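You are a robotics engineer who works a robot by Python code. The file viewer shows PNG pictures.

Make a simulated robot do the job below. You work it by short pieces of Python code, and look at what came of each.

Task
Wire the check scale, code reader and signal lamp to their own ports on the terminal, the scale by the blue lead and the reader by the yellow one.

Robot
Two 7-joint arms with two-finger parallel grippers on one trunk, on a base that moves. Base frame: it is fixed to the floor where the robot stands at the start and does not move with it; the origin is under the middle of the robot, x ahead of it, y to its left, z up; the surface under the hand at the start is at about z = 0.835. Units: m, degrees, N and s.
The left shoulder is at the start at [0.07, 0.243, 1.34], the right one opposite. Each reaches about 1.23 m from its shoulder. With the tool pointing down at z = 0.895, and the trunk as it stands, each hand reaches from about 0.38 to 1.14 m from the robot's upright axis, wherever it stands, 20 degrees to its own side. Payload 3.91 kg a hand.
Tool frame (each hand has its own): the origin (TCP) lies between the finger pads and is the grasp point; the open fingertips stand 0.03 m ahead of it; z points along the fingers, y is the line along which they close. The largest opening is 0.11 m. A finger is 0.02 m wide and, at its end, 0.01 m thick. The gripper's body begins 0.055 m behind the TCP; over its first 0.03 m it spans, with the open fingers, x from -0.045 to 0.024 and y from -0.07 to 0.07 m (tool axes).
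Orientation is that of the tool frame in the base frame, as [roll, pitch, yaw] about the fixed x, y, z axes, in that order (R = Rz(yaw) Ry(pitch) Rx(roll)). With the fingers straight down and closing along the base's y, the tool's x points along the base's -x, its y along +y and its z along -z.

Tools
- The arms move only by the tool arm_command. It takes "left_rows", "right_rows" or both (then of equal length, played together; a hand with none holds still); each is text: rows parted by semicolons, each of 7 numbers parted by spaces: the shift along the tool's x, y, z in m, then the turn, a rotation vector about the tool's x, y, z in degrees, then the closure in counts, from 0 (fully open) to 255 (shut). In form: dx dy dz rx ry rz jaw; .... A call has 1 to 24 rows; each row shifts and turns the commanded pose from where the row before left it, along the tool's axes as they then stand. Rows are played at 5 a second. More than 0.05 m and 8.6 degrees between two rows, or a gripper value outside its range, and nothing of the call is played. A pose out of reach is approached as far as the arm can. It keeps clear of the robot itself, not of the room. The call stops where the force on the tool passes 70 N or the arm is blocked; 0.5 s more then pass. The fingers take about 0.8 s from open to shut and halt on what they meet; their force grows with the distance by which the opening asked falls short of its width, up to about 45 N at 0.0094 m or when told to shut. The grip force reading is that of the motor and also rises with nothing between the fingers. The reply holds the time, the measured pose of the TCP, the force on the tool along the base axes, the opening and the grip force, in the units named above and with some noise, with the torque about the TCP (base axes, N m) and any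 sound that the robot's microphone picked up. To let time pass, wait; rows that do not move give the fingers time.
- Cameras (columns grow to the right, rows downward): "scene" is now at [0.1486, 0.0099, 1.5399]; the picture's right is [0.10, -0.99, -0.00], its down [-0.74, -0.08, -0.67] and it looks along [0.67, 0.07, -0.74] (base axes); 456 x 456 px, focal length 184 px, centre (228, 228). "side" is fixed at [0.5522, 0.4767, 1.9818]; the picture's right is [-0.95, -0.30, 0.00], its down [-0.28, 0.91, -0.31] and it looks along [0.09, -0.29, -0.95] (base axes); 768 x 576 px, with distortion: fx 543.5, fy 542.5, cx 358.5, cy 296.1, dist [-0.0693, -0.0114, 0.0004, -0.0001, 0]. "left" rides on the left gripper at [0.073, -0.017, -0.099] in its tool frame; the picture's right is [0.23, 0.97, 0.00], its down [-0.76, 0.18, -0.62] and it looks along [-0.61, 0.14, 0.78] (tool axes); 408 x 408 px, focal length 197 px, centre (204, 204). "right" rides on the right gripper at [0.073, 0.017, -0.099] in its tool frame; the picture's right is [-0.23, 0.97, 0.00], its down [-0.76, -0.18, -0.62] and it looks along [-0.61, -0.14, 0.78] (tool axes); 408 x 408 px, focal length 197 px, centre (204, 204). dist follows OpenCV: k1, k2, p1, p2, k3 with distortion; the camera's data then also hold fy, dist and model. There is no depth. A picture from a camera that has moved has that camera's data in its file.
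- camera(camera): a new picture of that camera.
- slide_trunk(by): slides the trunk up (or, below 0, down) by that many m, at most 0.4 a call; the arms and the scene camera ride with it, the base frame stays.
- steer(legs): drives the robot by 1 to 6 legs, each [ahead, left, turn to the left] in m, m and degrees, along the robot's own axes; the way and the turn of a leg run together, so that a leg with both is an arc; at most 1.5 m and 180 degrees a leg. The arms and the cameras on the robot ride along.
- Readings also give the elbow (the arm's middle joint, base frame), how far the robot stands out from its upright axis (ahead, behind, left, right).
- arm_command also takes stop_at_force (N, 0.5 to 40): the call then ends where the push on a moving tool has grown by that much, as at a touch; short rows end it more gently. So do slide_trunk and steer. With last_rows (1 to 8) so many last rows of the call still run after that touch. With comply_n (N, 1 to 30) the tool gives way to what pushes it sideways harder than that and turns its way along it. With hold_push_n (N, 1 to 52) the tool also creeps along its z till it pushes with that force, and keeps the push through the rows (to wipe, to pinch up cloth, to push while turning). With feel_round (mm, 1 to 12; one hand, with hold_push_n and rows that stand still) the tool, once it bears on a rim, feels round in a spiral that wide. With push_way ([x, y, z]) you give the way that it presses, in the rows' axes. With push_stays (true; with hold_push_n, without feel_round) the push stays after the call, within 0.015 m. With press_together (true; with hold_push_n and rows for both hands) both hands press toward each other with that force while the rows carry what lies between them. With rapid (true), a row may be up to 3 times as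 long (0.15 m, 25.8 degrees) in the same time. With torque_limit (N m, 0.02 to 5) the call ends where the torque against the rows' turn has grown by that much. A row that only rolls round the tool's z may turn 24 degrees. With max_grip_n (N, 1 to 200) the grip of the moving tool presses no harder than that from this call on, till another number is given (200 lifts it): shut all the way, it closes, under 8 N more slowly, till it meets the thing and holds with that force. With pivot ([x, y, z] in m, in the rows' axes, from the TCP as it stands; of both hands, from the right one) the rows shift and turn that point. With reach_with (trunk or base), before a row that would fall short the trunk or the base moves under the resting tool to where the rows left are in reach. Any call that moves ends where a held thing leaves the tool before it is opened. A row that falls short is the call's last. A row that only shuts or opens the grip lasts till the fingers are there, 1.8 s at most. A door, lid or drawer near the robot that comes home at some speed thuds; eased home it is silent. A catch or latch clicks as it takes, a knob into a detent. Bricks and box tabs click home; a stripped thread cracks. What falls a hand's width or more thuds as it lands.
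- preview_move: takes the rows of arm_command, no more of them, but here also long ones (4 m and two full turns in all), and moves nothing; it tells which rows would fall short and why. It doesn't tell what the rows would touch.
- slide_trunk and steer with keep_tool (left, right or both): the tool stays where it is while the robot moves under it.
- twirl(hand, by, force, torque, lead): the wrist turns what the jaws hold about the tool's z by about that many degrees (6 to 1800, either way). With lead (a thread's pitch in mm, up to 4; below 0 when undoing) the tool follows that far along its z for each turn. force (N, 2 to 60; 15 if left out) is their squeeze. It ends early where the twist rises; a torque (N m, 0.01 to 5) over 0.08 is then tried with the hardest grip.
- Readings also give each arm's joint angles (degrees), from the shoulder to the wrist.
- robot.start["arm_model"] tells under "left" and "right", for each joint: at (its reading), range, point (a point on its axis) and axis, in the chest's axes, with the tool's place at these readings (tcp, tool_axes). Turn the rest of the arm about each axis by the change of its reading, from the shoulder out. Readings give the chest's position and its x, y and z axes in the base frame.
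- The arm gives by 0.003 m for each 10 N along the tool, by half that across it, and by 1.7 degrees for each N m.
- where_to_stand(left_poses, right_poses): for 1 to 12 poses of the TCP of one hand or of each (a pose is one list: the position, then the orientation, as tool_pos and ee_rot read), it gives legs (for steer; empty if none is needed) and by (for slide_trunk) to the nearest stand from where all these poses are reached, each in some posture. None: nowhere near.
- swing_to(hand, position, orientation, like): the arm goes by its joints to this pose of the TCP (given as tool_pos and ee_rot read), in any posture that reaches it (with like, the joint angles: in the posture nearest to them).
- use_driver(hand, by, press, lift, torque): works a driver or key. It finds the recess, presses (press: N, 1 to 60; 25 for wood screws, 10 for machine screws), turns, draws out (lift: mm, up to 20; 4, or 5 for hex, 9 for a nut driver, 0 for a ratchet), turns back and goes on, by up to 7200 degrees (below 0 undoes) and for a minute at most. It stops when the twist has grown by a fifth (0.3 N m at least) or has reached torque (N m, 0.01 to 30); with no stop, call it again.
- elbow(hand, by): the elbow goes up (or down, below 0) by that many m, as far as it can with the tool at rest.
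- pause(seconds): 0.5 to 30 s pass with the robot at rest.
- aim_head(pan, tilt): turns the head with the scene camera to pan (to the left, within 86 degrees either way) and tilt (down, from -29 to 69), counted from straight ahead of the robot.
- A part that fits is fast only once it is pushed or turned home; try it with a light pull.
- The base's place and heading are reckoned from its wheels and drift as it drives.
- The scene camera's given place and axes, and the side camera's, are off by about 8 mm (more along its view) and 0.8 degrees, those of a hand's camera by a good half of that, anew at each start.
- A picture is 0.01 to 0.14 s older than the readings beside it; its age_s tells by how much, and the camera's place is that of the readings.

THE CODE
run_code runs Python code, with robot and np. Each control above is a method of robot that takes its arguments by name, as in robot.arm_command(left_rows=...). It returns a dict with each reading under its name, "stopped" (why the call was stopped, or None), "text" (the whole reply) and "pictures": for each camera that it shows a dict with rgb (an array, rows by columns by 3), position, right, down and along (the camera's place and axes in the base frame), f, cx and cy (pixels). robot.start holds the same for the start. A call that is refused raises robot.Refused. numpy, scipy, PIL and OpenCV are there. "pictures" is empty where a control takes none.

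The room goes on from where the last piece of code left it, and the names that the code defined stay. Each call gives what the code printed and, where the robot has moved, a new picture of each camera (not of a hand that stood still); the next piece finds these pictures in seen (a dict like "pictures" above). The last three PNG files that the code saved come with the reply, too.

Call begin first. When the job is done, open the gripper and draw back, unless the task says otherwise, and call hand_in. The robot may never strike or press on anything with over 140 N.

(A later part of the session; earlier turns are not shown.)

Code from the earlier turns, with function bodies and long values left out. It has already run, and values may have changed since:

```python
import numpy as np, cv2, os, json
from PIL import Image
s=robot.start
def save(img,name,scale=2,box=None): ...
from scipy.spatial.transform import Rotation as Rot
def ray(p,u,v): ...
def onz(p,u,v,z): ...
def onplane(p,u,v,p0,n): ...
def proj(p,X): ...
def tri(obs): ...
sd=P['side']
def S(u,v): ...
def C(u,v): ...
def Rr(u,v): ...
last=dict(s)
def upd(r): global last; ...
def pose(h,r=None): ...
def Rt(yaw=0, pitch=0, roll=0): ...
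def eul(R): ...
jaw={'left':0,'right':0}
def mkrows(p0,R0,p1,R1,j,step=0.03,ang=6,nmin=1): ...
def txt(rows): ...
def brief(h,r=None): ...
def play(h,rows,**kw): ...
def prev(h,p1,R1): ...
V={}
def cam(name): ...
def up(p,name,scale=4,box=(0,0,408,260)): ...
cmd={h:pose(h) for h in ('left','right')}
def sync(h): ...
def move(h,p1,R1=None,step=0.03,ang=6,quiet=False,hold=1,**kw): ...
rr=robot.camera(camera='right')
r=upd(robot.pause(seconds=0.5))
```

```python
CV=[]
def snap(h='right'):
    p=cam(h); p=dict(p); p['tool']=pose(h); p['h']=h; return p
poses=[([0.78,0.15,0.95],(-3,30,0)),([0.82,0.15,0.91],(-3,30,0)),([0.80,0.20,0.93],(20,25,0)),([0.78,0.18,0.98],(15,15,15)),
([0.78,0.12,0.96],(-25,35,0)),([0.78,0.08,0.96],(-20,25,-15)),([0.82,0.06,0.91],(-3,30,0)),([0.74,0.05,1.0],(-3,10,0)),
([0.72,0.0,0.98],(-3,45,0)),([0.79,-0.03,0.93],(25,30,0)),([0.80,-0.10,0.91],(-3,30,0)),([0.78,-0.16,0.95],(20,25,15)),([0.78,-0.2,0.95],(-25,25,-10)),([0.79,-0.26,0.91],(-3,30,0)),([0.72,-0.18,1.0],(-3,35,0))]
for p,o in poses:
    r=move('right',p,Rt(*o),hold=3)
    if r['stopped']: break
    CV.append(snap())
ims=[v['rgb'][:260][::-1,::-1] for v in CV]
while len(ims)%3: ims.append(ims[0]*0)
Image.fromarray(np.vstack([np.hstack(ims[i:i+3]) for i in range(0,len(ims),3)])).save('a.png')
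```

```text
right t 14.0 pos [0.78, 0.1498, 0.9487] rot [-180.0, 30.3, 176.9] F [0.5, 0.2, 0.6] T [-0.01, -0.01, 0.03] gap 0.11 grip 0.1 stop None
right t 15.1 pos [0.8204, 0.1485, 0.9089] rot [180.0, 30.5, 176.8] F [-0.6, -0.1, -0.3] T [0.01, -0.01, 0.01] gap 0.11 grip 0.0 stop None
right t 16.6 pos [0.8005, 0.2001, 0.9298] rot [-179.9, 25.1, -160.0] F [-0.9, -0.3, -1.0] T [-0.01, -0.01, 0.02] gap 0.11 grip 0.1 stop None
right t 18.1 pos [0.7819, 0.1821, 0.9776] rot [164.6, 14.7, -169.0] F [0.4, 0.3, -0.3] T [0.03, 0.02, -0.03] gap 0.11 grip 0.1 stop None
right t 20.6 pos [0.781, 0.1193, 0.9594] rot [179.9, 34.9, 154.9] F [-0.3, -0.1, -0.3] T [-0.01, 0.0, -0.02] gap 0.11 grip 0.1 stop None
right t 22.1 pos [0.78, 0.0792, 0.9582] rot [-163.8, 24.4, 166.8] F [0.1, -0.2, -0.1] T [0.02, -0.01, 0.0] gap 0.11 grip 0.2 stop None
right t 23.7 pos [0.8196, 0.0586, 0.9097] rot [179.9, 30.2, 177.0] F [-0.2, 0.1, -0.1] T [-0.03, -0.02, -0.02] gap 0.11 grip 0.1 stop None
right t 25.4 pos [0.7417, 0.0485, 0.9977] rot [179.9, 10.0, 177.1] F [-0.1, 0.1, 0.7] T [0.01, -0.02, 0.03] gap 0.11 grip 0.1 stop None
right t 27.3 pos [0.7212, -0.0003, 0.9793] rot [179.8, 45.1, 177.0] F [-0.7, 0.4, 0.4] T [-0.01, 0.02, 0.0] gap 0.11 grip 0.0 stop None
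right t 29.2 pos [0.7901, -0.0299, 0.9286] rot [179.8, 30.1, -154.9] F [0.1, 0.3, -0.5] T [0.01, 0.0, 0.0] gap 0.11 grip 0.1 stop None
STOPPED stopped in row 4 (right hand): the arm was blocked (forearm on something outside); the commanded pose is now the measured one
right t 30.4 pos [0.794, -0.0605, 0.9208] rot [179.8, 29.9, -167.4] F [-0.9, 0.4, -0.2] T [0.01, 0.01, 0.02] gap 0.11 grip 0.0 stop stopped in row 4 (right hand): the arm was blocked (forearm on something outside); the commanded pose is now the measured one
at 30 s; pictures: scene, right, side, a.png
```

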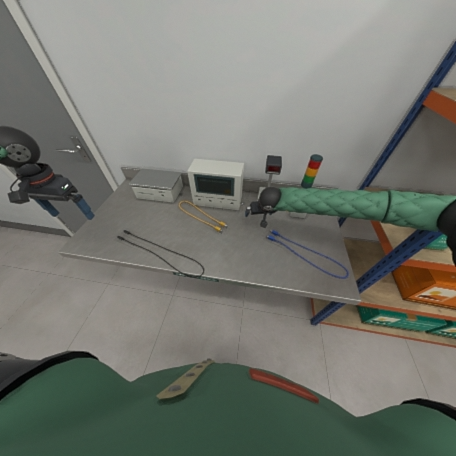

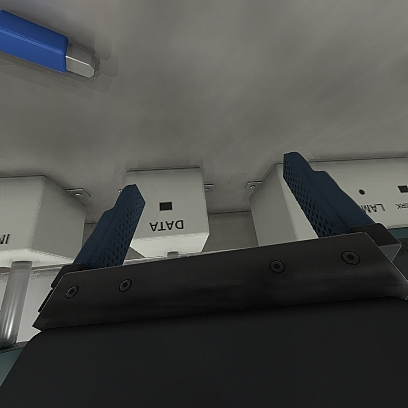

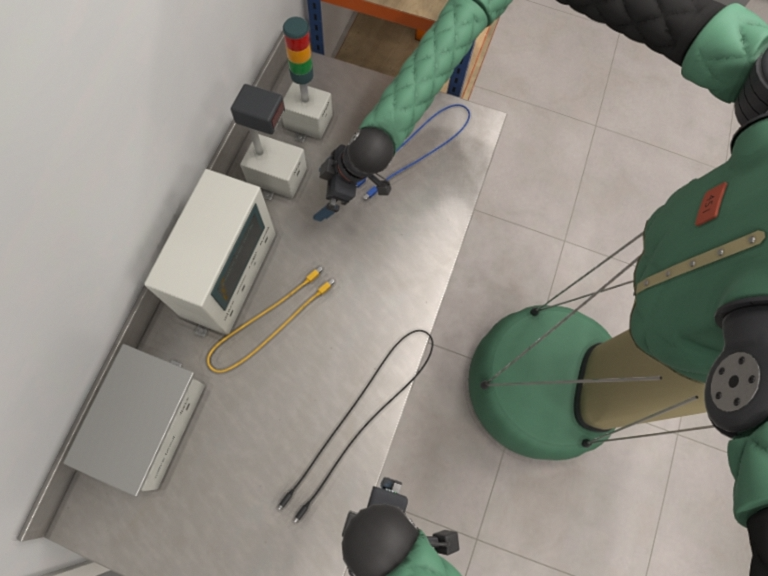

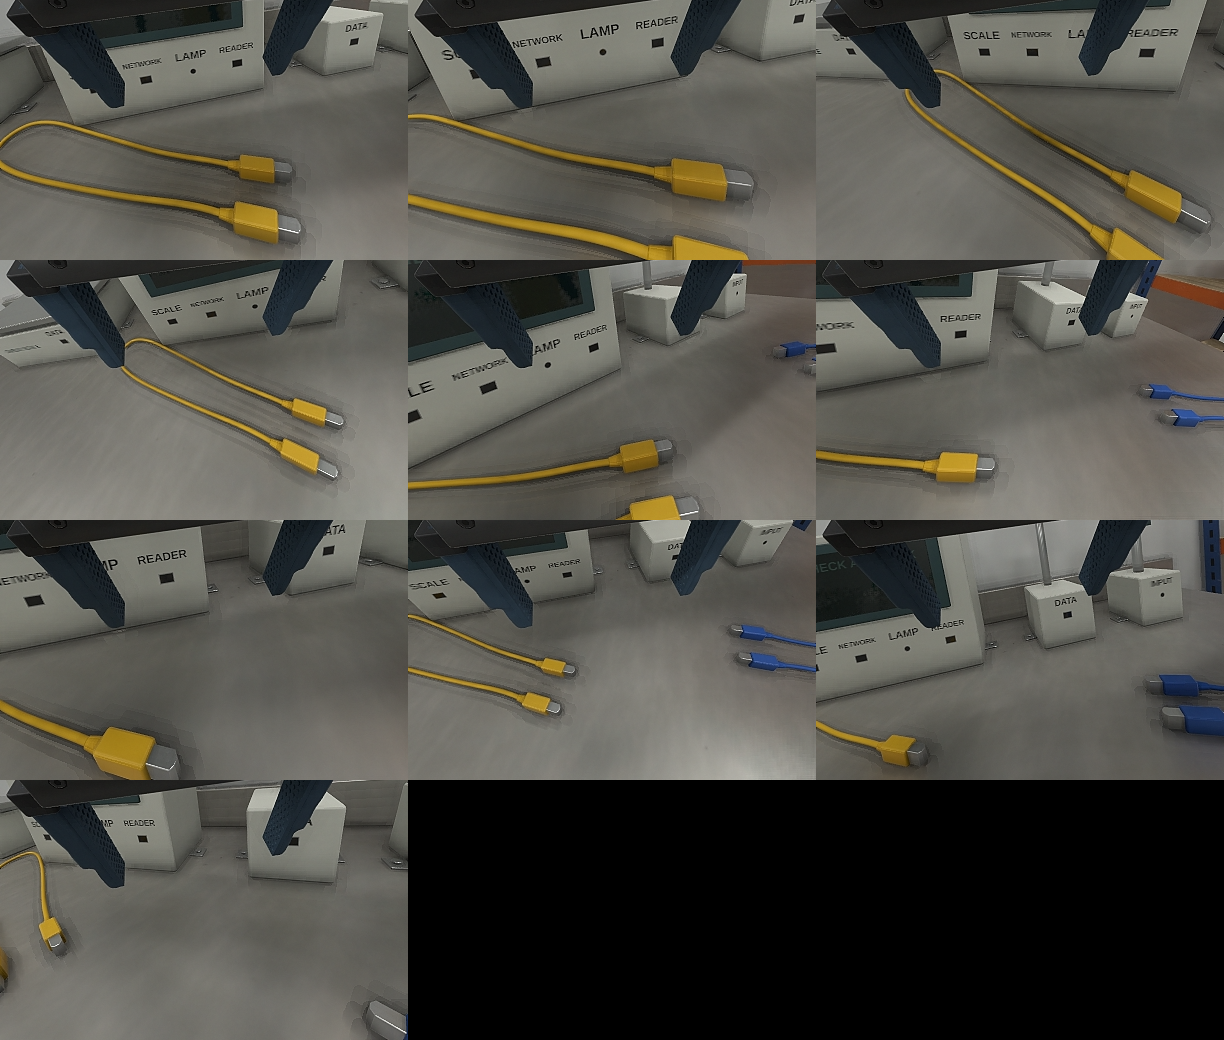

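```python
print(last['text'])
move('right',[0.77,0.02,0.96],Rt(5,30),step=0.02,hold=2)
print(last['right_elbow'],last['right_joint angles'])
r=upd(robot.aim_head(pan=-40,tilt=30)); p=cam('scene'); V['rack']=p
save(p['rgb'],'a.png',2.5)
print(p['position'],p['right'],p['down'],p['along'])
```

```text
t: 30.4
left_tool_pos: [0.5009, 0.5493, 1.1514]
left_ee_rot: [-179.9, -0.1, -180.0]
left_contact_force: [0.1, 0.4, 0.0]
left_wrist_torque: [-0.01, -0.03, 0.04]
left_finger_gap: 0.1099
left_grip_force: 0.0
left_joint angles: [9.9, 110.5, -21.4, 128.7, 99.2, -69.2, 31.5]
left_elbow: [0.0746, 0.7549, 1.5163]
right_tool_pos: [0.794, -0.0605, 0.9208]
right_ee_rot: [179.8, 29.9, -167.4]
right_contact_force: [-0.9, 0.4, -0.2]
right_wrist_torque: [0.01, 0.01, 0.02]
right_finger_gap: 0.11
right_grip_force: 0.0
right_joint angles: [75.3, 36.6, -99.0, 105.3, -135.4, 62.4, -110.5]
right_elbow: [0.5101, -0.5344, 1.2161]
right joints allow a turn about the tool's z of: [330.0, -90.0]
the right forearm leant on something, up to 30 N
trunk travel left (down, up): [-0.785, 0.155]
robot x, y, heading: [-0.0007, -0.0004, 0.1]
stands out: [0.831, 0.27, 0.858, 0.612]
chest position: [0.0074, 0.008, 1.3383]
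chest axes: [[1.0, -0.0001, -0.006], [0.0001, 1.0, -0.0058], [0.006, 0.0058, 1.0]]
head pan, tilt: [5.8, 47.5]
stops so far: 1
stopped in row 4 (right hand): the arm was blocked (forearm on something outside); the commanded pose is now the measured one
right t 32.0 pos [0.7691, 0.0196, 0.9604] rot [180.0, 30.0, -175.0] F [0.2, 1.0, -0.8] T [0.03, 0.03, 0.03] gap 0.11 grip 0.1 stop None
[0.5488, -0.4698, 1.2198] [76.3, 28.8, -96.8, 107.0, -136.1, 74.5, -98.2]
[ 0.138  -0.0589  1.5683] [-0.643  -0.7658  0.0073] [-0.3888  0.3182 -0.8646] [ 0.6598 -0.5588 -0.5024]
at 33 s; pictures: scene, right, side, a.png
```

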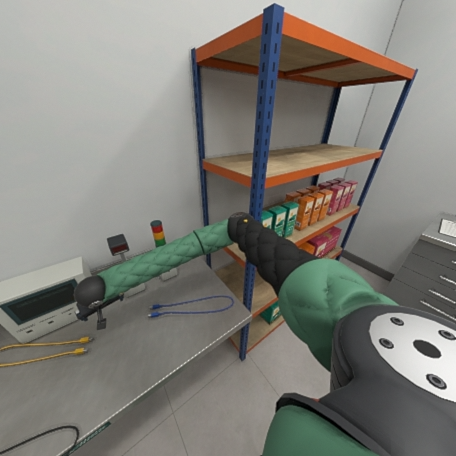

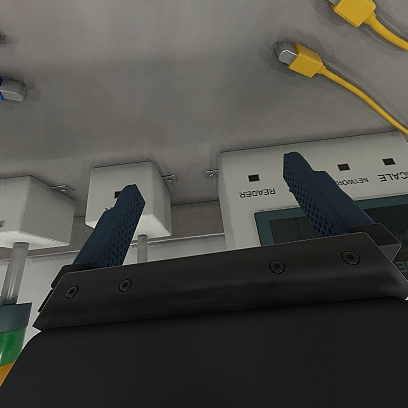

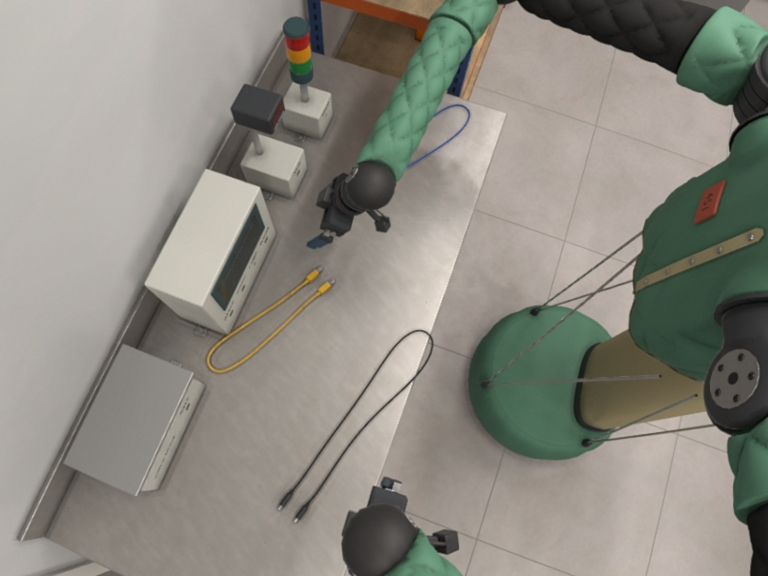

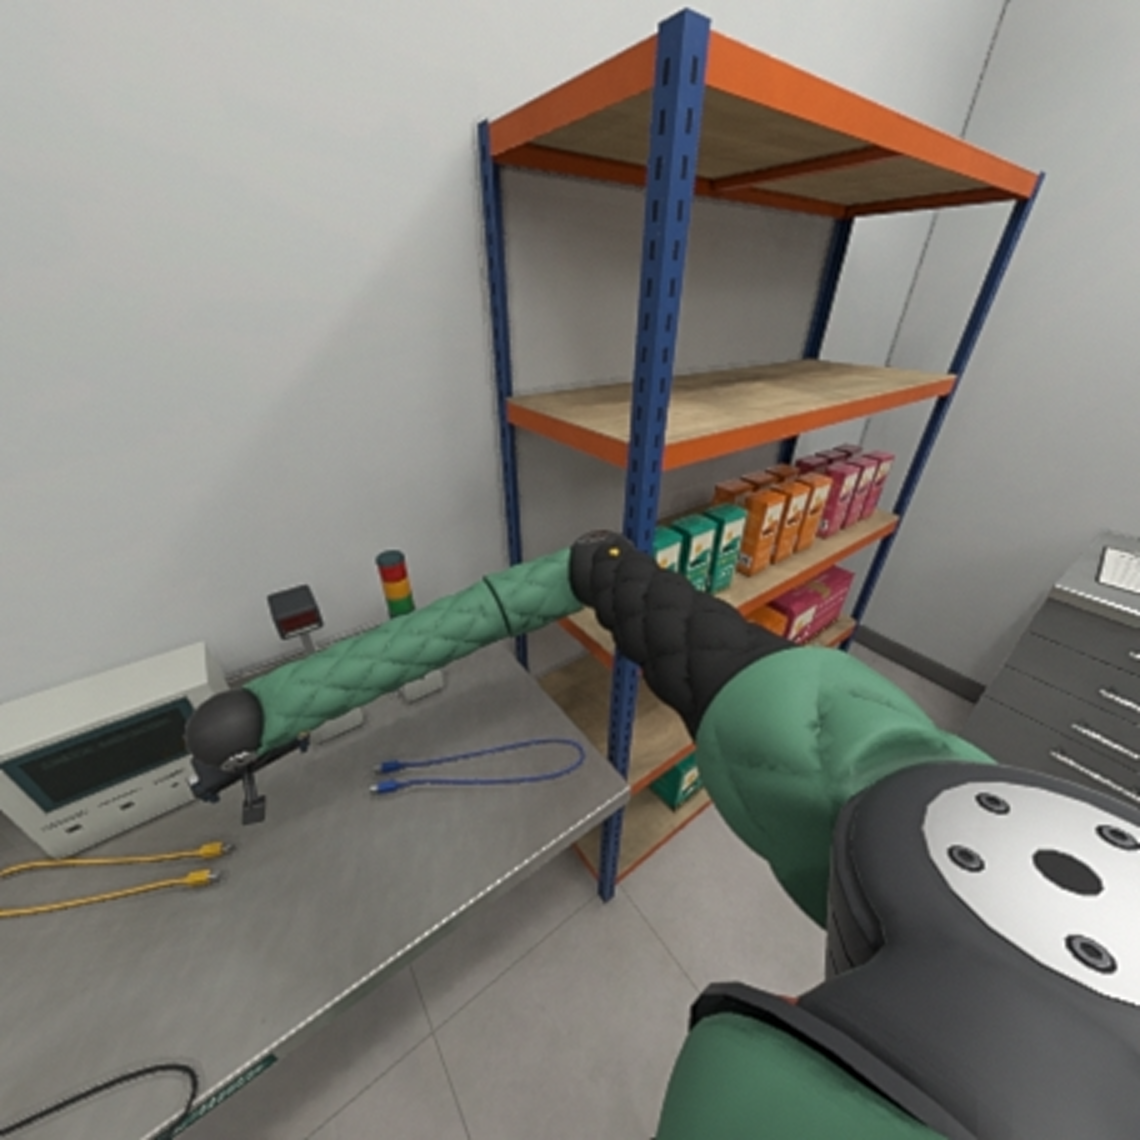

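```python
p=V['rack']
print('upright foot',onz(p,607/2.5,900/2.5,0))
print(tri([(p,621/2.5,760/2.5),S(1052,215)]))
r=upd(robot.aim_head(pan=55,tilt=40)); p=cam('scene'); V['leftroom']=p
save(p['rgb'],'a.png',2.5)
```

```text
upright foot [ 0.5984 -0.6073  0.    ]
(array([ 0.5795, -0.5911,  0.7034]), [array([ 0.7, -2.8]), array([0.5, 5.5])])
at 36 s; pictures: scene, side, a.png
```

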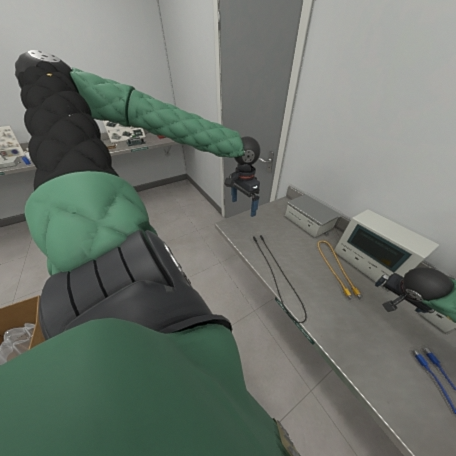

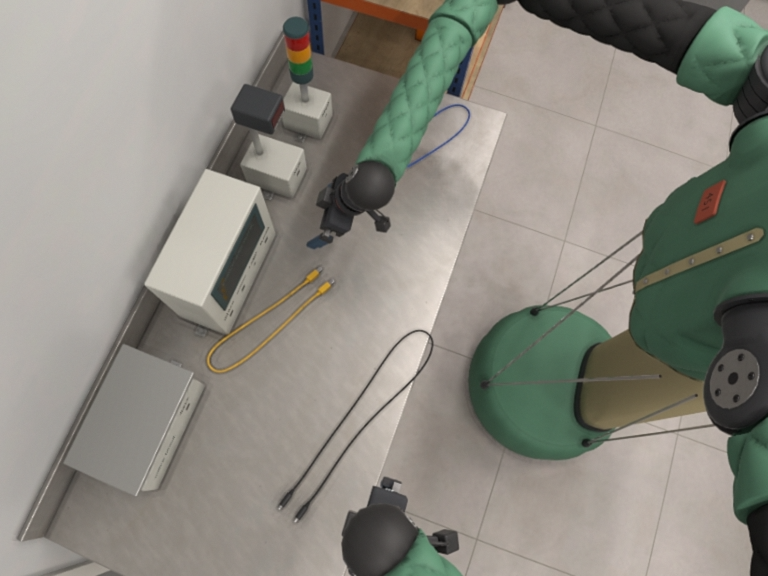

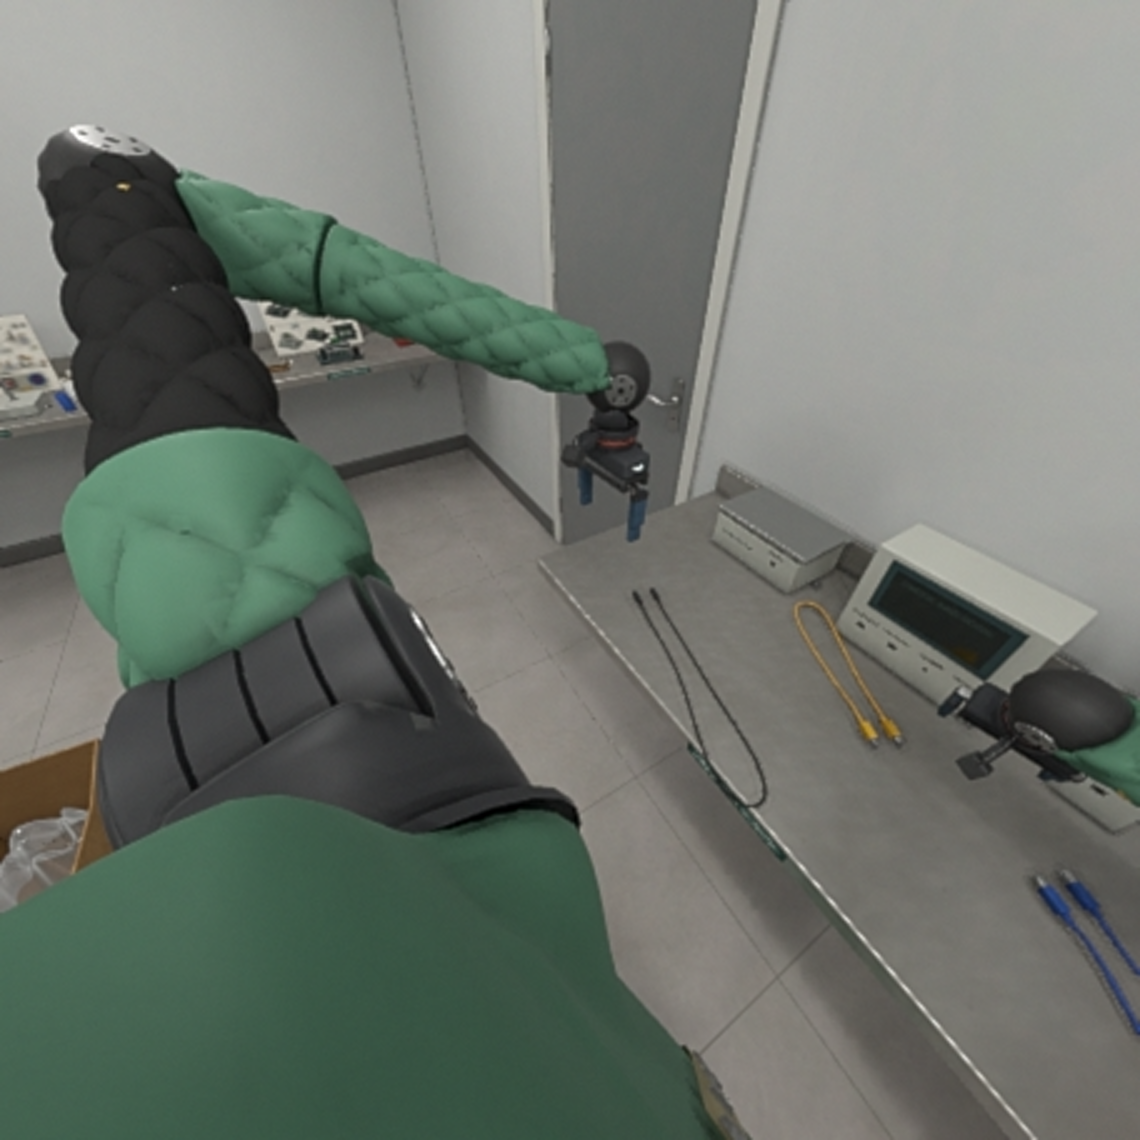

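```python
p=V['leftroom']
for z in (0,0.3,0.5,0.7): print(z,onz(p,100/2.5,740/2.5,z),onz(p,78/2.5,870/2.5,z),onz(p,110/2.5,850/2.5,z))
r=upd(robot.aim_head(pan=85,tilt=55)); p2=cam('scene'); V['leftroom2']=p2
save(p2['rgb'],'a.png',2.5)
print(onz(sd,760,560,0),onz(sd,600,570,0))
```

```text
0 [-0.7923  1.7859  0.    ] [-0.8179  1.2982  0.    ] [-0.743   1.3107  0.    ]
0.3 [-0.6168  1.4563  0.3   ] [-0.6375  1.0628  0.3   ] [-0.5771  1.0729  0.3   ]
0.5 [-0.4999  1.2365  0.5   ] [-0.5173  0.906   0.5   ] [-0.4665  0.9144  0.5   ]
0.7 [-0.3829  1.0167  0.7   ] [-0.397   0.7491  0.7   ] [-0.3559  0.7559  0.7   ]
[-0.9035  0.3784  0.    ] [-0.3337  0.5568  0.    ]
at 37 s; pictures: scene, side, a.png
```

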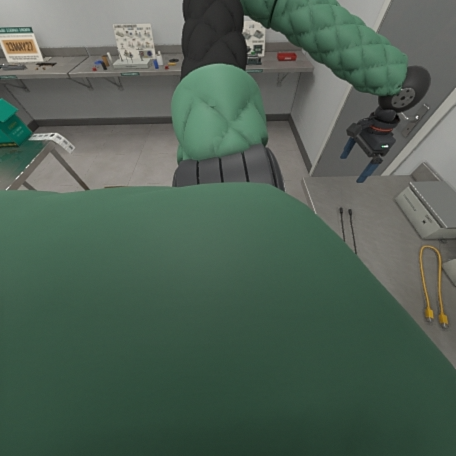

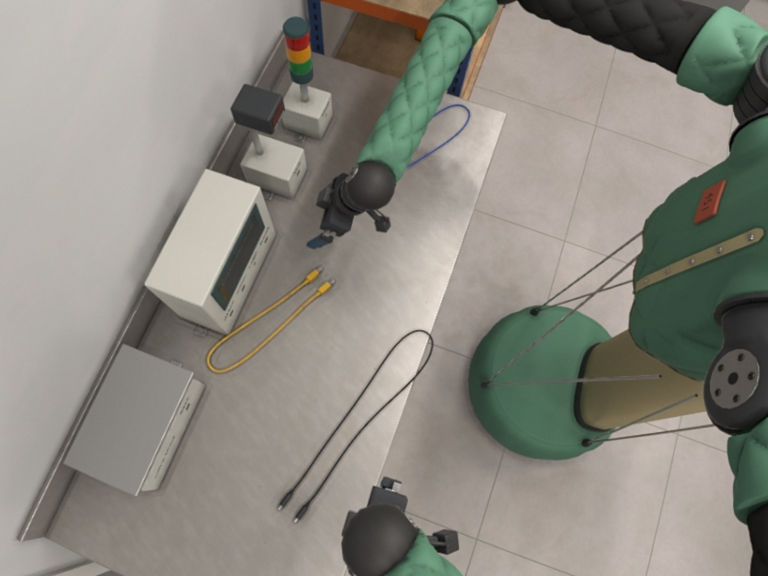

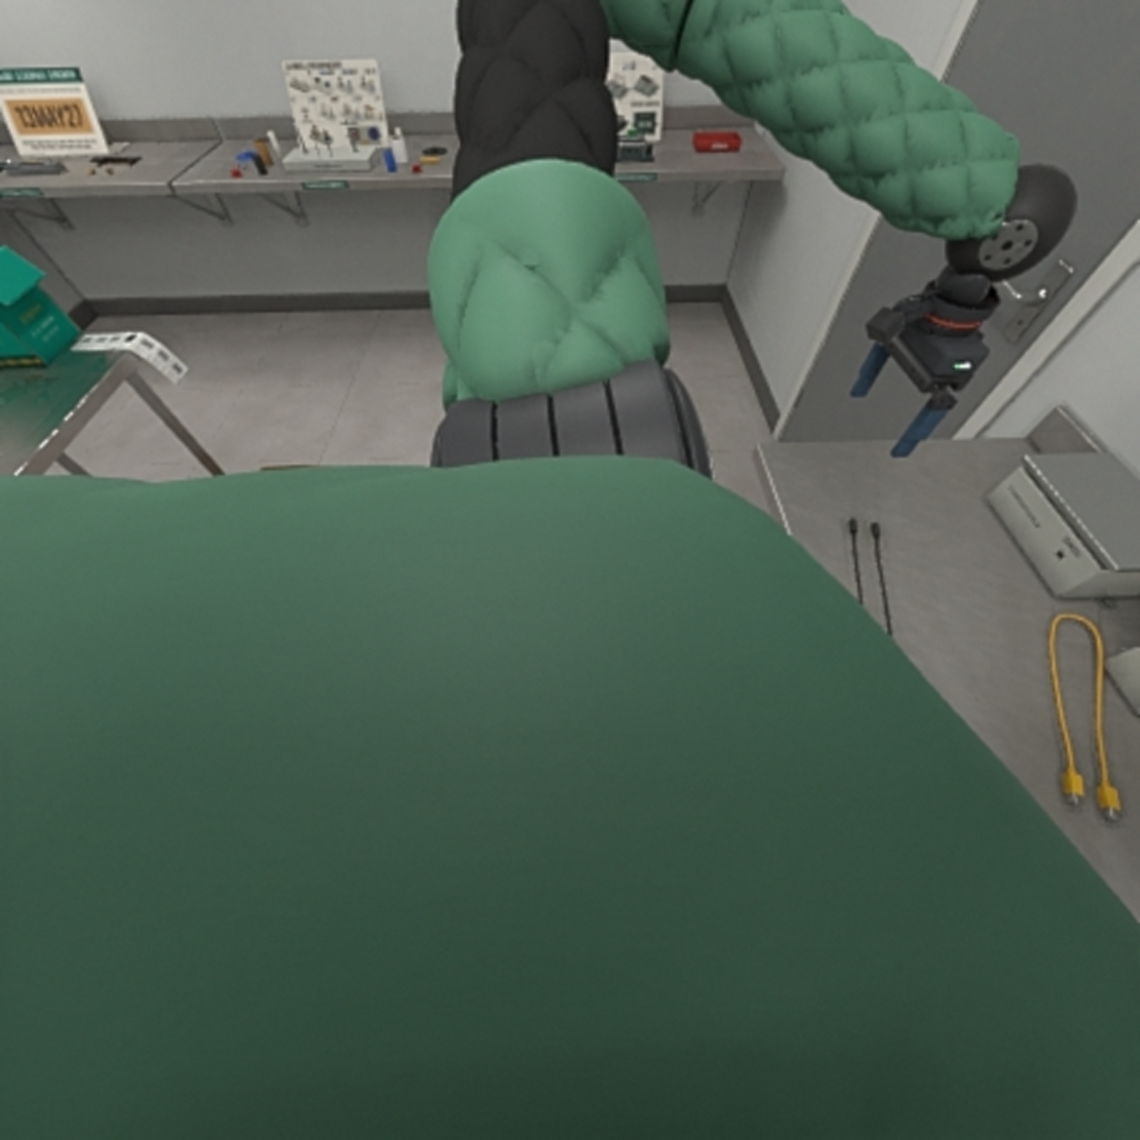

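```python
upd(robot.aim_head(pan=-10,tilt=48))
move('right',[0.73,0.02,1.0],Rt(-3,30),hold=1)
r=upd(robot.steer(legs=[[0,0.32,0]])); print(r['text'])
r=upd(robot.pause(seconds=1)); sync('left'); sync('right'); brief('right')
```

```text
right t 40.1 pos [0.7309, 0.0216, 0.9989] rot [179.9, 30.2, 176.8] F [1.0, -0.4, -0.2] T [0.01, 0.02, -0.01] gap 0.11 grip 0.1 stop None
t: 42.9
left_tool_pos: [0.4972, 0.8837, 1.1522]
left_ee_rot: [179.9, 0.0, -179.7]
left_contact_force: [-0.8, 0.1, 0.5]
left_wrist_torque: [-0.03, 0.01, -0.01]
left_finger_gap: 0.1099
left_grip_force: 0.0
left_joint angles: [10.3, 110.7, -22.0, 128.8, 99.4, -69.0, 31.3]
left_elbow: [0.0669, 1.0887, 1.5215]
right_tool_pos: [0.7282, 0.3579, 0.9996]
right_ee_rot: [179.7, 30.1, 177.0]
right_contact_force: [0.0, 0.3, -0.5]
right_wrist_torque: [0.01, 0.02, -0.04]
right_finger_gap: 0.11
right_grip_force: 0.0
right_joint angles: [77.4, 28.8, -95.0, 112.7, -135.2, 83.7, -88.4]
right_elbow: [0.5508, -0.1348, 1.2294]
trunk travel left (down, up): [-0.785, 0.155]
robot x, y, heading: [0.0026, 0.3334, 0.5]
stands out: [0.758, 0.27, 0.852, 0.545]
chest position: [0.0087, 0.338, 1.3393]
chest axes: [[1.0, 0.005, -0.0074], [-0.005, 1.0, -0.0024], [0.0074, 0.0024, 1.0]]
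head pan, tilt: [-10.0, 48.0]
stops so far: 1
right t 43.9 pos [0.7283, 0.3591, 1.0004] rot [179.9, 30.2, 177.1] F [-0.7, 0.5, 0.3] T [0.02, -0.02, -0.01] gap 0.11 grip 0.1 stop None
at 44 s; pictures: scene, right, left, side
```

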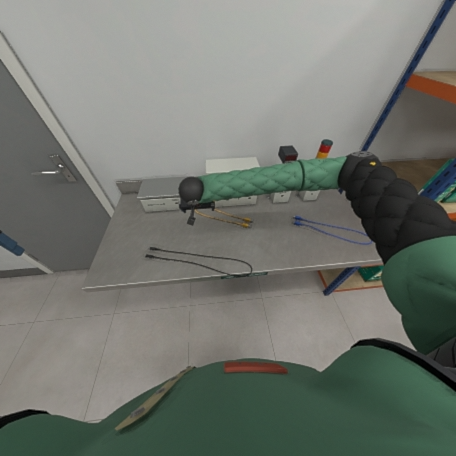

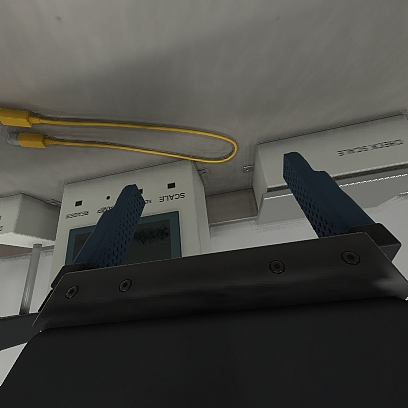

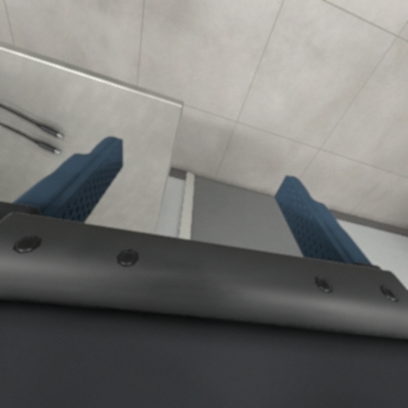

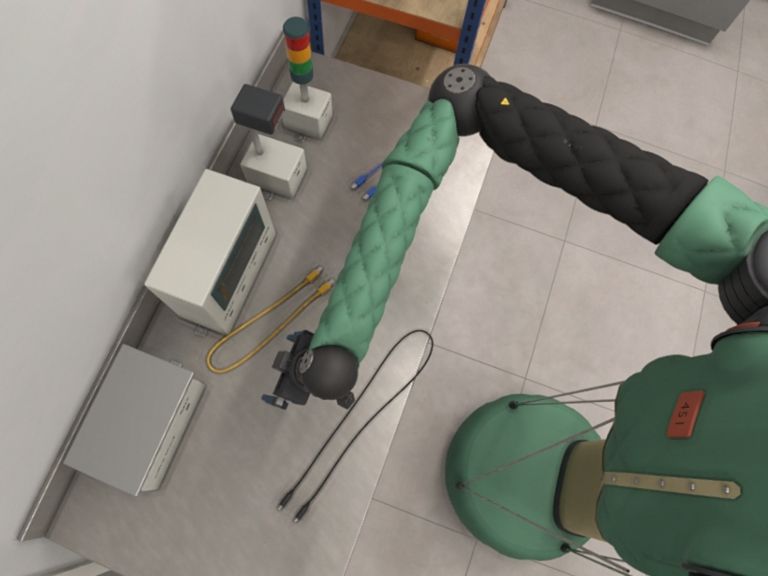

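```python
def brief(h,r=None):
    r=r or last
    print(h[0],'t',r['t'],'pos',r[h+'_tool_pos'],'rot',r[h+'_ee_rot'],'F',r[h+'_contact_force'],'T',r[h+'_wrist_torque'],'gap',r[h+'_finger_gap'],'grip',r[h+'_grip_force'],'elb',np.round(r[h+'_elbow'],2),'' if not r['stopped'] else 'stop '+r['stopped'])
CV1=CV; CV=[]
poses=[([0.78,0.45,0.96],(-3,30,0)),([0.84,0.46,0.91],(-3,30,0)),([0.80,0.42,0.95],(20,25,10)),([0.80,0.42,0.95],(-25,30,0)),([0.82,0.25,0.91],(-3,30,0)),([0.80,0.22,0.95],(-20,25,-15)),
([0.80,0.13,0.92],(-3,30,0)),([0.82,0.06,0.91],(-3,30,0)),([0.78,0.02,0.95],(15,30,15)),([0.80,-0.10,0.91],(-3,30,0)),([0.76,-0.12,0.95],(-25,25,-10)),([0.78,-0.2,0.95],(-3,35,0)),([0.79,-0.26,0.91],(-3,30,0)),([0.76,-0.22,0.96],(-20,25,0)),([0.72,-0.1,1.0],(-3,35,0))]
for p,o in poses:
    r=move('right',p,Rt(*o),hold=4)
    if r['stopped'] or r['right_elbow'][1]<-0.45: break
    CV.append(snap())
def sheet(views,name='a.png',n=3,rows=260):
    ims=[v['rgb'][:rows][::-1,::-1] for v in views]
    while len(ims)%n: ims.append(ims[0]*0)
    Image.fromarray(np.vstack([np.hstack(ims[i:i+n]) for i in range(0,len(ims),n)])).save(name)
sheet(CV)
```

```text
r t 45.7 pos [0.7801, 0.4504, 0.9586] rot [-180.0, 30.0, 177.2] F [0.9, -0.1, 0.5] T [-0.02, 0.02, -0.01] gap 0.11 grip 0.0 elb [ 0.58 -0.03  1.21] 
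r t 47.1 pos [0.8408, 0.4625, 0.9098] rot [-180.0, 30.0, 177.2] F [0.4, -0.7, 0.0] T [-0.01, 0.02, 0.03] gap 0.11 grip 0.0 elb [ 0.58 -0.    1.19] 
r t 49.3 pos [0.8032, 0.4218, 0.9498] rot [168.8, 24.8, -164.8] F [-0.2, -0.2, 0.2] T [-0.02, -0.01, 0.04] gap 0.11 grip 0.1 elb [ 0.56 -0.1   1.2 ] 
r t 51.7 pos [0.7995, 0.4193, 0.9489] rot [-179.8, 29.8, 155.2] F [0.0, 0.1, -0.4] T [-0.01, 0.0, 0.03] gap 0.11 grip 0.0 elb [ 0.58 -0.02  1.19] 
r t 54.1 pos [0.8205, 0.2507, 0.9093] rot [-179.9, 29.7, 176.9] F [1.1, 0.4, 0.1] T [0.0, 0.0, -0.02] gap 0.11 grip 0.1 elb [ 0.52 -0.18  1.22] 
r t 55.7 pos [0.8007, 0.2198, 0.9482] rot [-163.7, 24.1, 166.8] F [0.1, -0.1, 0.3] T [-0.01, 0.01, 0.01] gap 0.11 grip 0.1 elb [ 0.54 -0.16  1.24] 
r t 57.8 pos [0.8007, 0.1304, 0.919] rot [-179.8, 29.8, 177.1] F [0.8, -0.7, -0.2] T [0.02, 0.02, -0.01] gap 0.11 grip 0.2 elb [ 0.45 -0.28  1.24] 
r t 59.2 pos [0.821, 0.0609, 0.9101] rot [-179.8, 29.8, 177.1] F [-0.1, 0.5, 0.9] T [0.0, -0.03, -0.01] gap 0.11 grip 0.2 elb [ 0.42 -0.3   1.24] 
r t 61.5 pos [0.7811, 0.0208, 0.9497] rot [162.9, 28.6, -173.3] F [-0.2, -0.9, 0.5] T [0.0, 0.01, 0.0] gap 0.11 grip 0.0 elb [ 0.34 -0.37  1.27] 
r t 63.4 pos [0.8022, -0.0988, 0.9062] rot [179.7, 29.8, 177.2] F [-0.5, -0.3, -0.5] T [-0.04, -0.01, 0.0] gap 0.11 grip 0.1 elb [ 0.33 -0.38  1.26] 
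r t 65.3 pos [0.761, -0.1177, 0.9478] rot [-168.7, 24.4, 159.9] F [0.3, -0.2, 0.4] T [0.0, 0.0, 0.02] gap 0.11 grip 0.1 elb [ 0.34 -0.37  1.28] 
r t 67.2 pos [0.7826, -0.1986, 0.9485] rot [-179.9, 34.7, 177.1] F [0.4, -0.4, 0.4] T [0.01, 0.01, 0.03] gap 0.11 grip 0.1 elb [ 0.25 -0.42  1.28] 
r t 69.3 pos [0.7925, -0.2606, 0.909] rot [179.8, 29.7, 177.0] F [-0.5, 0.6, 0.2] T [0.04, 0.02, 0.0] gap 0.11 grip 0.1 elb [ 0.26 -0.41  1.28] 
r t 70.8 pos [0.7633, -0.2195, 0.9594] rot [180.0, 24.9, 160.1] F [1.7, -0.1, -0.4] T [0.01, -0.06, 0.0] gap 0.11 grip 0.0 elb [ 0.26 -0.41  1.29] 
r t 72.7 pos [0.7219, -0.1017, 0.9988] rot [-179.9, 34.9, 177.2] F [-0.4, 0.4, 0.8] T [0.0, 0.05, -0.01] gap 0.11 grip 0.0 elb [ 0.25 -0.42  1.3 ]
at 73 s; pictures: scene, right, side, a.png
```

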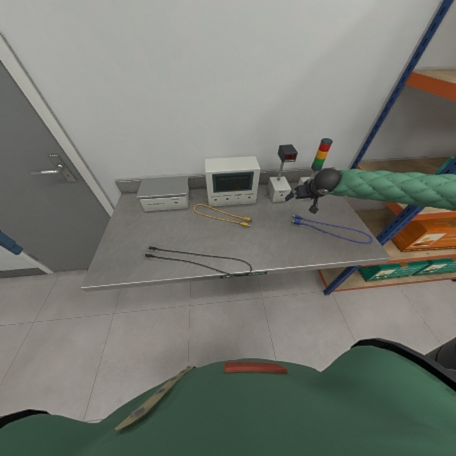

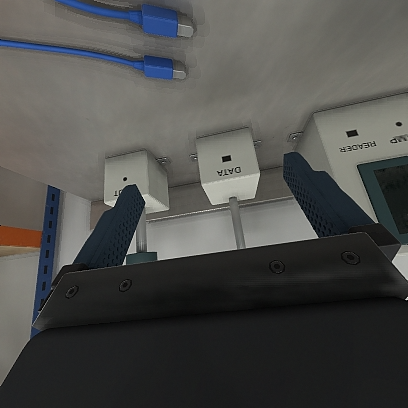

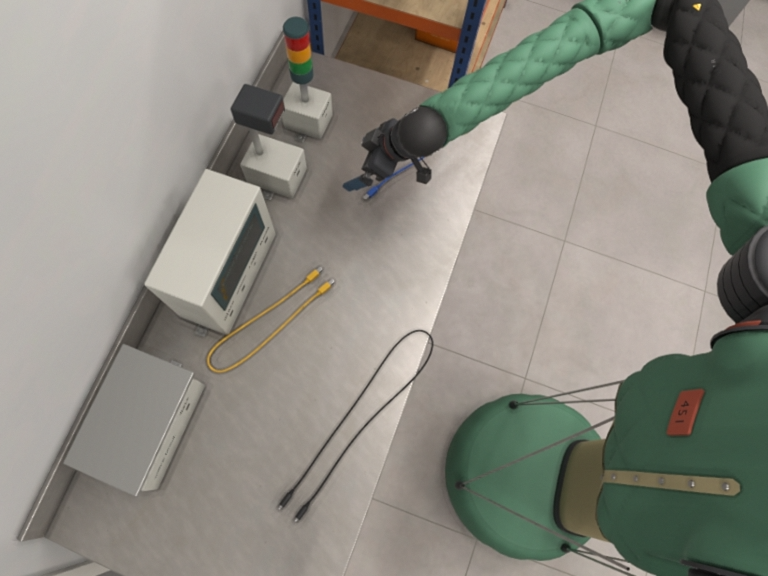

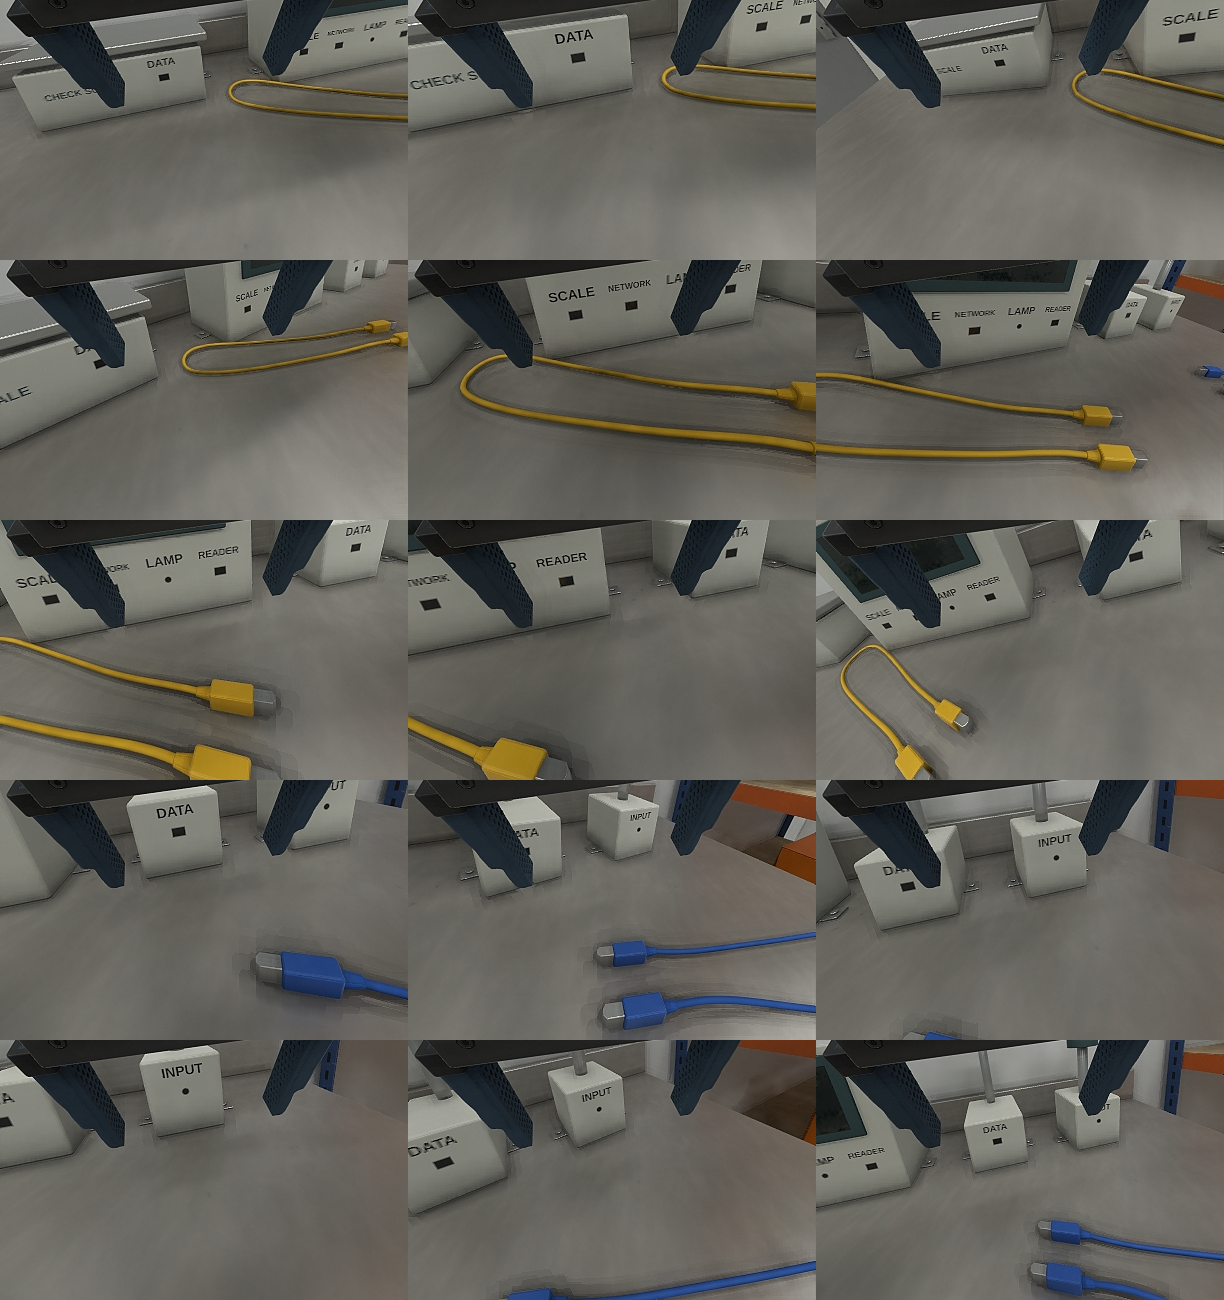

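```python
from scipy.optimize import least_squares
from scipy import ndimage as ndi
ports={'lamp':[0.8609,-0.2663,0.89],'reader':[0.8738,-0.1025,0.89],'tR':[0.8878,0.0727,0.885],'tL':[0.8922,0.133,0.885],'tN':[0.898,0.1926,0.885],'tS':[0.9004,0.252,0.885],'scale':[0.9134,0.4581,0.89]}
def blobs(p):
    g=p['rgb'].astype(float).mean(2)
    bg=cv2.morphologyEx(cv2.GaussianBlur(g,(0,0),1.0),cv2.MORPH_CLOSE,np.ones((21,21)))
    m=(g<0.55*bg)&(bg>70)
    lab,n=ndi.label(m); out=[]
    for i in range(1,n+1):
        mm=lab==i; a=mm.sum()
        if a<9 or a>400: continue
        ys,xs=np.nonzero(mm)
        if xs.min()<2 or xs.max()>405 or ys.min()<2: continue
        hull=cv2.convexHull(np.c_[xs,ys].astype(np.int32)); hm=np.zeros_like(g,np.uint8); cv2.fillConvexPoly(hm,hull,1)
        if a/hm.sum()<0.86: continue
        ev=np.linalg.eigvalsh(np.cov(xs,ys))
        if ev[0]<0.5 or ev[1]/ev[0]>6: continue
        d2=ndi.binary_dilation(mm,iterations=2); ring=ndi.binary_dilation(mm,iterations=4)&~d2
        b=np.median(g[ring])
        if g[ring].min()<0.7*b: continue
        dk=np.median(g[mm]); w=np.clip((b-g)/(b-dk),0,1)*d2
        w[w<0.12]=0
        Y,X=np.mgrid[:g.shape[0],:g.shape[1]]
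        out.append(((w*X).sum()/w.sum()+0.5,(w*Y).sum()/w.sum()+0.5,w.sum()))
    return np.array(out).reshape(-1,3)
def collect(views,ports,corr=lambda p:p,tol=14):
    obs=[]
    for i,p in enumerate(views):
        if 'B' not in p: p['B']=blobs(p)
        B=p['B']
        for k,X in ports.items():
            q=corr(p)
            if (np.array(X)-q['position'])@q['along']<0.03 or len(B)==0: continue
            uv=proj(q,X); d=np.linalg.norm(B[:,:2]-uv,axis=1); j=d.argmin()
            if d[j]<tol: obs.append((i,k,B[j,0],B[j,1],B[j,2]))
    return obs
obs=collect(CV,ports)
for k in ports:
    o=[(CV[i],u,v) for i,kk,u,v,a in obs if kk==k]
    print(k,[i for i,kk,u,v,a in obs if kk==k],tri(o) if len(o)>1 else None)
```

```text
lamp [10, 11, 12, 13, 14] (array([ 0.8692, -0.2582,  0.8862]), [array([-0.3,  0.8]), array([0.2, 0.6]), array([-0.8, -0.8]), array([ 0.9, -0.3]), array([-0.3, -0.6])])
reader [11, 13, 14] (array([ 0.8818, -0.0894,  0.8859]), [array([-0.6,  0.9]), array([ 0.8, -0.2]), array([-0.1, -0.6])])
tR [5, 8, 14] (array([0.8906, 0.0915, 0.8865]), [array([0.2, 1.5]), array([-0.6,  0.3]), array([ 0.6, -1.8])])
tL [0, 5, 8, 14] (array([0.8942, 0.1516, 0.8857]), [array([-0.1,  1.9]), array([0.6, 0.8]), array([-0.8, -0.3]), array([ 0.6, -2.6])])
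tN [0] None
tS [3, 8] (array([0.9012, 0.2728, 0.8866]), [array([0.1, 0.2]), array([-0. , -0.1])])
scale [] None
at 73 s; pictures: none, as the robot has not moved
```

```python
ports={'lamp':[0.8692,-0.2582,0.886],'reader':[0.8818,-0.0894,0.886],'tR':[0.8906,0.0915,0.886],'tL':[0.8942,0.1516,0.886],'tN':[0.898,0.212,0.886],'tS':[0.9012,0.2728,0.886],'scale':[0.915,0.48,0.886]}
names=list(ports)
def corrected(p,c):
    Rg=np.c_[p['right'],p['down'],p['along']]
    U,_,Vt=np.linalg.svd(Rg); Rg=U@Vt
    R=Rg@Rot.from_rotvec(c[3:6]).as_matrix()
    q={'position':np.array(p['position'])+Rg@c[:3],'right':R[:,0],'down':R[:,1],'along':R[:,2],'f':p['f']*(1+(c[6] if len(c)>6 else 0)),'cx':p['cx'],'cy':p['cy'],'rgb':p['rgb']}
    if 'tool' in p: q['tool']=p['tool']
    return q
obs=collect(CV,ports,tol=12); obs1=collect(CV1,ports,tol=12)
print(len(obs),len(obs1))
def res(x,usef=False):
    c=x[:7].copy(); 
    if not usef: c[6]=0
    X=x[7:28].reshape(7,3); T=x[28:32]; out=[]
    for i,k,u,v,a in obs: out+=list(proj(corrected(CV[i],c),X[names.index(k)])-[u,v])
    Rz=Rot.from_euler('z',T[3]).as_matrix()
    for i,k,u,v,a in obs1: out+=list(proj(corrected(CV1[i],c),Rz@(X[names.index(k)]-[0.89,0.1,0.886])+[0.89,0.1,0.886]+T[:3])-[u,v])
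    out+=list(c[:3]/0.005*0.4)+list(c[3:6]/0.008*0.4)+[x[6]/0.01*0.4]
    return np.array(out)
x0=np.r_[np.zeros(7),np.array([ports[k] for k in names]).ravel(),np.zeros(4)]
for usef in (True,False):
    sol=least_squares(res,x0,loss='soft_l1',f_scale=0.5,args=(usef,),x_scale=0.001)
    x=sol.x; rr=res(x,usef)[:-7].reshape(-1,2)
    print('cal',x[:3],np.degrees(x[3:6]),x[6],'T',x[28:32],'rms',np.sqrt((rr**2).mean()))
    for k,X in zip(names,x[7:28].reshape(7,3)): print(k,X)
for o,e in zip(obs+obs1,rr): print(o[0],o[1],np.round(o[2:],1),np.round(e,2))
cov=np.linalg.inv(sol.jac.T@sol.jac)*0.35**2; print(np.sqrt(np.diag(cov))*1000)
```

```text
36 25
cal [-0.0046 -0.0041 -0.0031] [-0.4903  0.0644 -0.2341] -0.006402232836150274 T [ 0.001  -0.0095  0.0005 -0.0028] rms 0.6123264328837417
lamp [ 0.8656 -0.2614  0.8846]
reader [ 0.8751 -0.0918  0.8846]
tR [0.8857 0.0882 0.8846]
tL [0.8892 0.1479 0.8846]
tN [0.8925 0.2084 0.8846]
tS [0.8973 0.2687 0.8845]
scale [0.9103 0.4783 0.8842]
cal [-0.0047 -0.004  -0.0045] [-0.4638  0.057  -0.2347] -1.4681059097616304e-22 T [ 0.001  -0.0096  0.0004 -0.0022] rms 0.6190486053698909
lamp [ 0.8657 -0.2615  0.8846]
reader [ 0.875  -0.0919  0.8846]
tR [0.8857 0.088  0.8847]
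tL [0.8895 0.1478 0.8846]
tN [0.8925 0.2084 0.8847]
tS [0.8974 0.2686 0.8845]
scale [0.9104 0.4782 0.8842]
0 tL [ 35.8 220.5  11.4] [0.23 0.78]
0 tN [ 69.  214.5  43.2] [0.34 0.69]
0 scale [243.8 182.6  62.6] [0.06 1.26]
1 tN [ 10.3 240.6  73.2] [-2.27 -0.45]
1 tS [ 54.3 233.2  80.8] [-0.42 -0.53]
1 scale [237.9 202.2 118.9] [-0.15 -0.61]
2 tS [ 37.1 222.3 128.4] [0.24 0.29]
2 scale [224.1 197.   56.7] [0.16 0.06]
3 tS [160.3 211.   36. ] [-0.24 -0.22]
4 tN [184.6 214.3  96.7] [0.28 0.37]
4 tS [240.2 204.9 110.6] [0.54 0.68]
5 tR [169.1 197.2  39.1] [0.1  0.25]
5 tL [204.7 193.6  15.9] [-0.08  0.3 ]
5 tN [249.5 189.1  77.8] [-0.13  0.24]
6 reader [ 52.2 232.4  64.2] [ 0.39 -0.23]
6 tR [187.8 209.2  84.4] [ 0.48 -0.25]
6 tL [239.8 200.3  27.7] [ 0.19 -0.19]
6 tS [356.9 180.3 126.3] [-0.14  0.03]
7 reader [ 84.6 226.8  90.2] [-1.63  0.2 ]
7 tR [249.4 198.6 123.7] [-1.42  0.23]
7 tN [385.4 175.4 171.3] [-1.18  0.02]
8 tR [233.7 182.9  59.3] [ 0.13 -0.24]
8 tL [271.8 172.3  14.6] [-0.12 -0.17]
8 tS [336.8 154.2  36.2] [-0.21  0.02]
9 lamp [ 81.3 233.5  23.6] [-0.26 -0.13]
9 reader [229.2 208.1 111. ] [-0.02 -0.35]
10 lamp [177.2 210.3   9.6] [-0.03  0.17]
11 lamp [167.6 182.2  21.9] [0.82 0.79]
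11 reader [316.  153.4 106.3] [0.6  0.69]
12 lamp [222.4 208.6  32. ] [-0.73 -0.45]
13 lamp [216.8 190.7  16.6] [0.54 0.2 ]
13 reader [372.4 136.9 145.2] [-0.54  0.29]
14 lamp [125.1 179.1  11.3] [ 0.36 -1.04]
14 reader [226.6 158.8  47.9] [ 0.37 -1.42]
14 tR [352.2 133.5  62.5] [ 0.5  -1.54]
14 tL [398.9 124.2  20.8] [ 0.28 -1.57]
0 reader [ 53.7 218.3  47.8] [ 0.66 -0.34]
0 tR [170.8 196.8  61.9] [ 0.82 -0.37]
0 tL [214.8 188.7  19.2] [ 0.7  -0.38]
0 tN [261.9 180.1  75.6] [ 1.06 -0.6 ]
1 reader [ 17.  241.2  71.7] [-1.07  0.69]
1 tR [158.2 217.2  97. ] [-0.15  0.47]
1 tL [213.1 207.8  31.9] [-0.23  0.37]
1 tN [272.6 197.7 124.5] [0.45 0.11]
2 tR [ 77.  206.9 118.5] [ 0.08 -1.6 ]
2 tN [191.5 207.6  79.6] [ 0.05 -1.58]
2 tS [239.5 207.8  70. ] [-0.3  -1.14]
3 tL [153.  213.5  16. ] [-0.71  0.54]
3 tN [196.6 205.5  49.4] [-0.08  0.22]
3 tS [235.4 198.4  41.2] [0.03 0.7 ]
4 tR [222.2 172.3  63.1] [ 0.14 -0.34]
4 tL [268.1 154.9  26.3] [ 0.16 -0.43]
5 reader [152.5 197.4  29. ] [0.03 0.13]
5 tR [263.3 185.6  77.8] [-0.57  0.51]
6 reader [ 79.4 229.3  87.9] [ 0.34 -0.23]
7 tL [288.9 198.6  13.4] [-0.08 -0.36]
7 tS [376.5 184.3  54.1] [ 0.32 -0.19]
8 lamp [ 61.5 185.1  10.8] [-0.31  0.19]
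8 tR [273.3 140.4  60.7] [-0.56  0.51]
8 tL [316.6 131.3  19.4] [-0.77  0.58]
9 tR [265.2 201.1  55.9] [-0.09  0.61]
[0.7842 0.9185 0.3447 2.0046 1.1374 0.7297 8.75   0.9654 0.9496 0.8567
 0.7121 0.7331 0.7668 0.5732 0.8207 0.7742 0.534  0.7849 0.7775 0.6519
 0.7843 0.8071 0.5232 0.7456 0.7845 1.4822 0.7845 1.1068 0.3744 0.2074
 0.2385 2.0785]
at 73 s; pictures: none, as the robot has not moved
```

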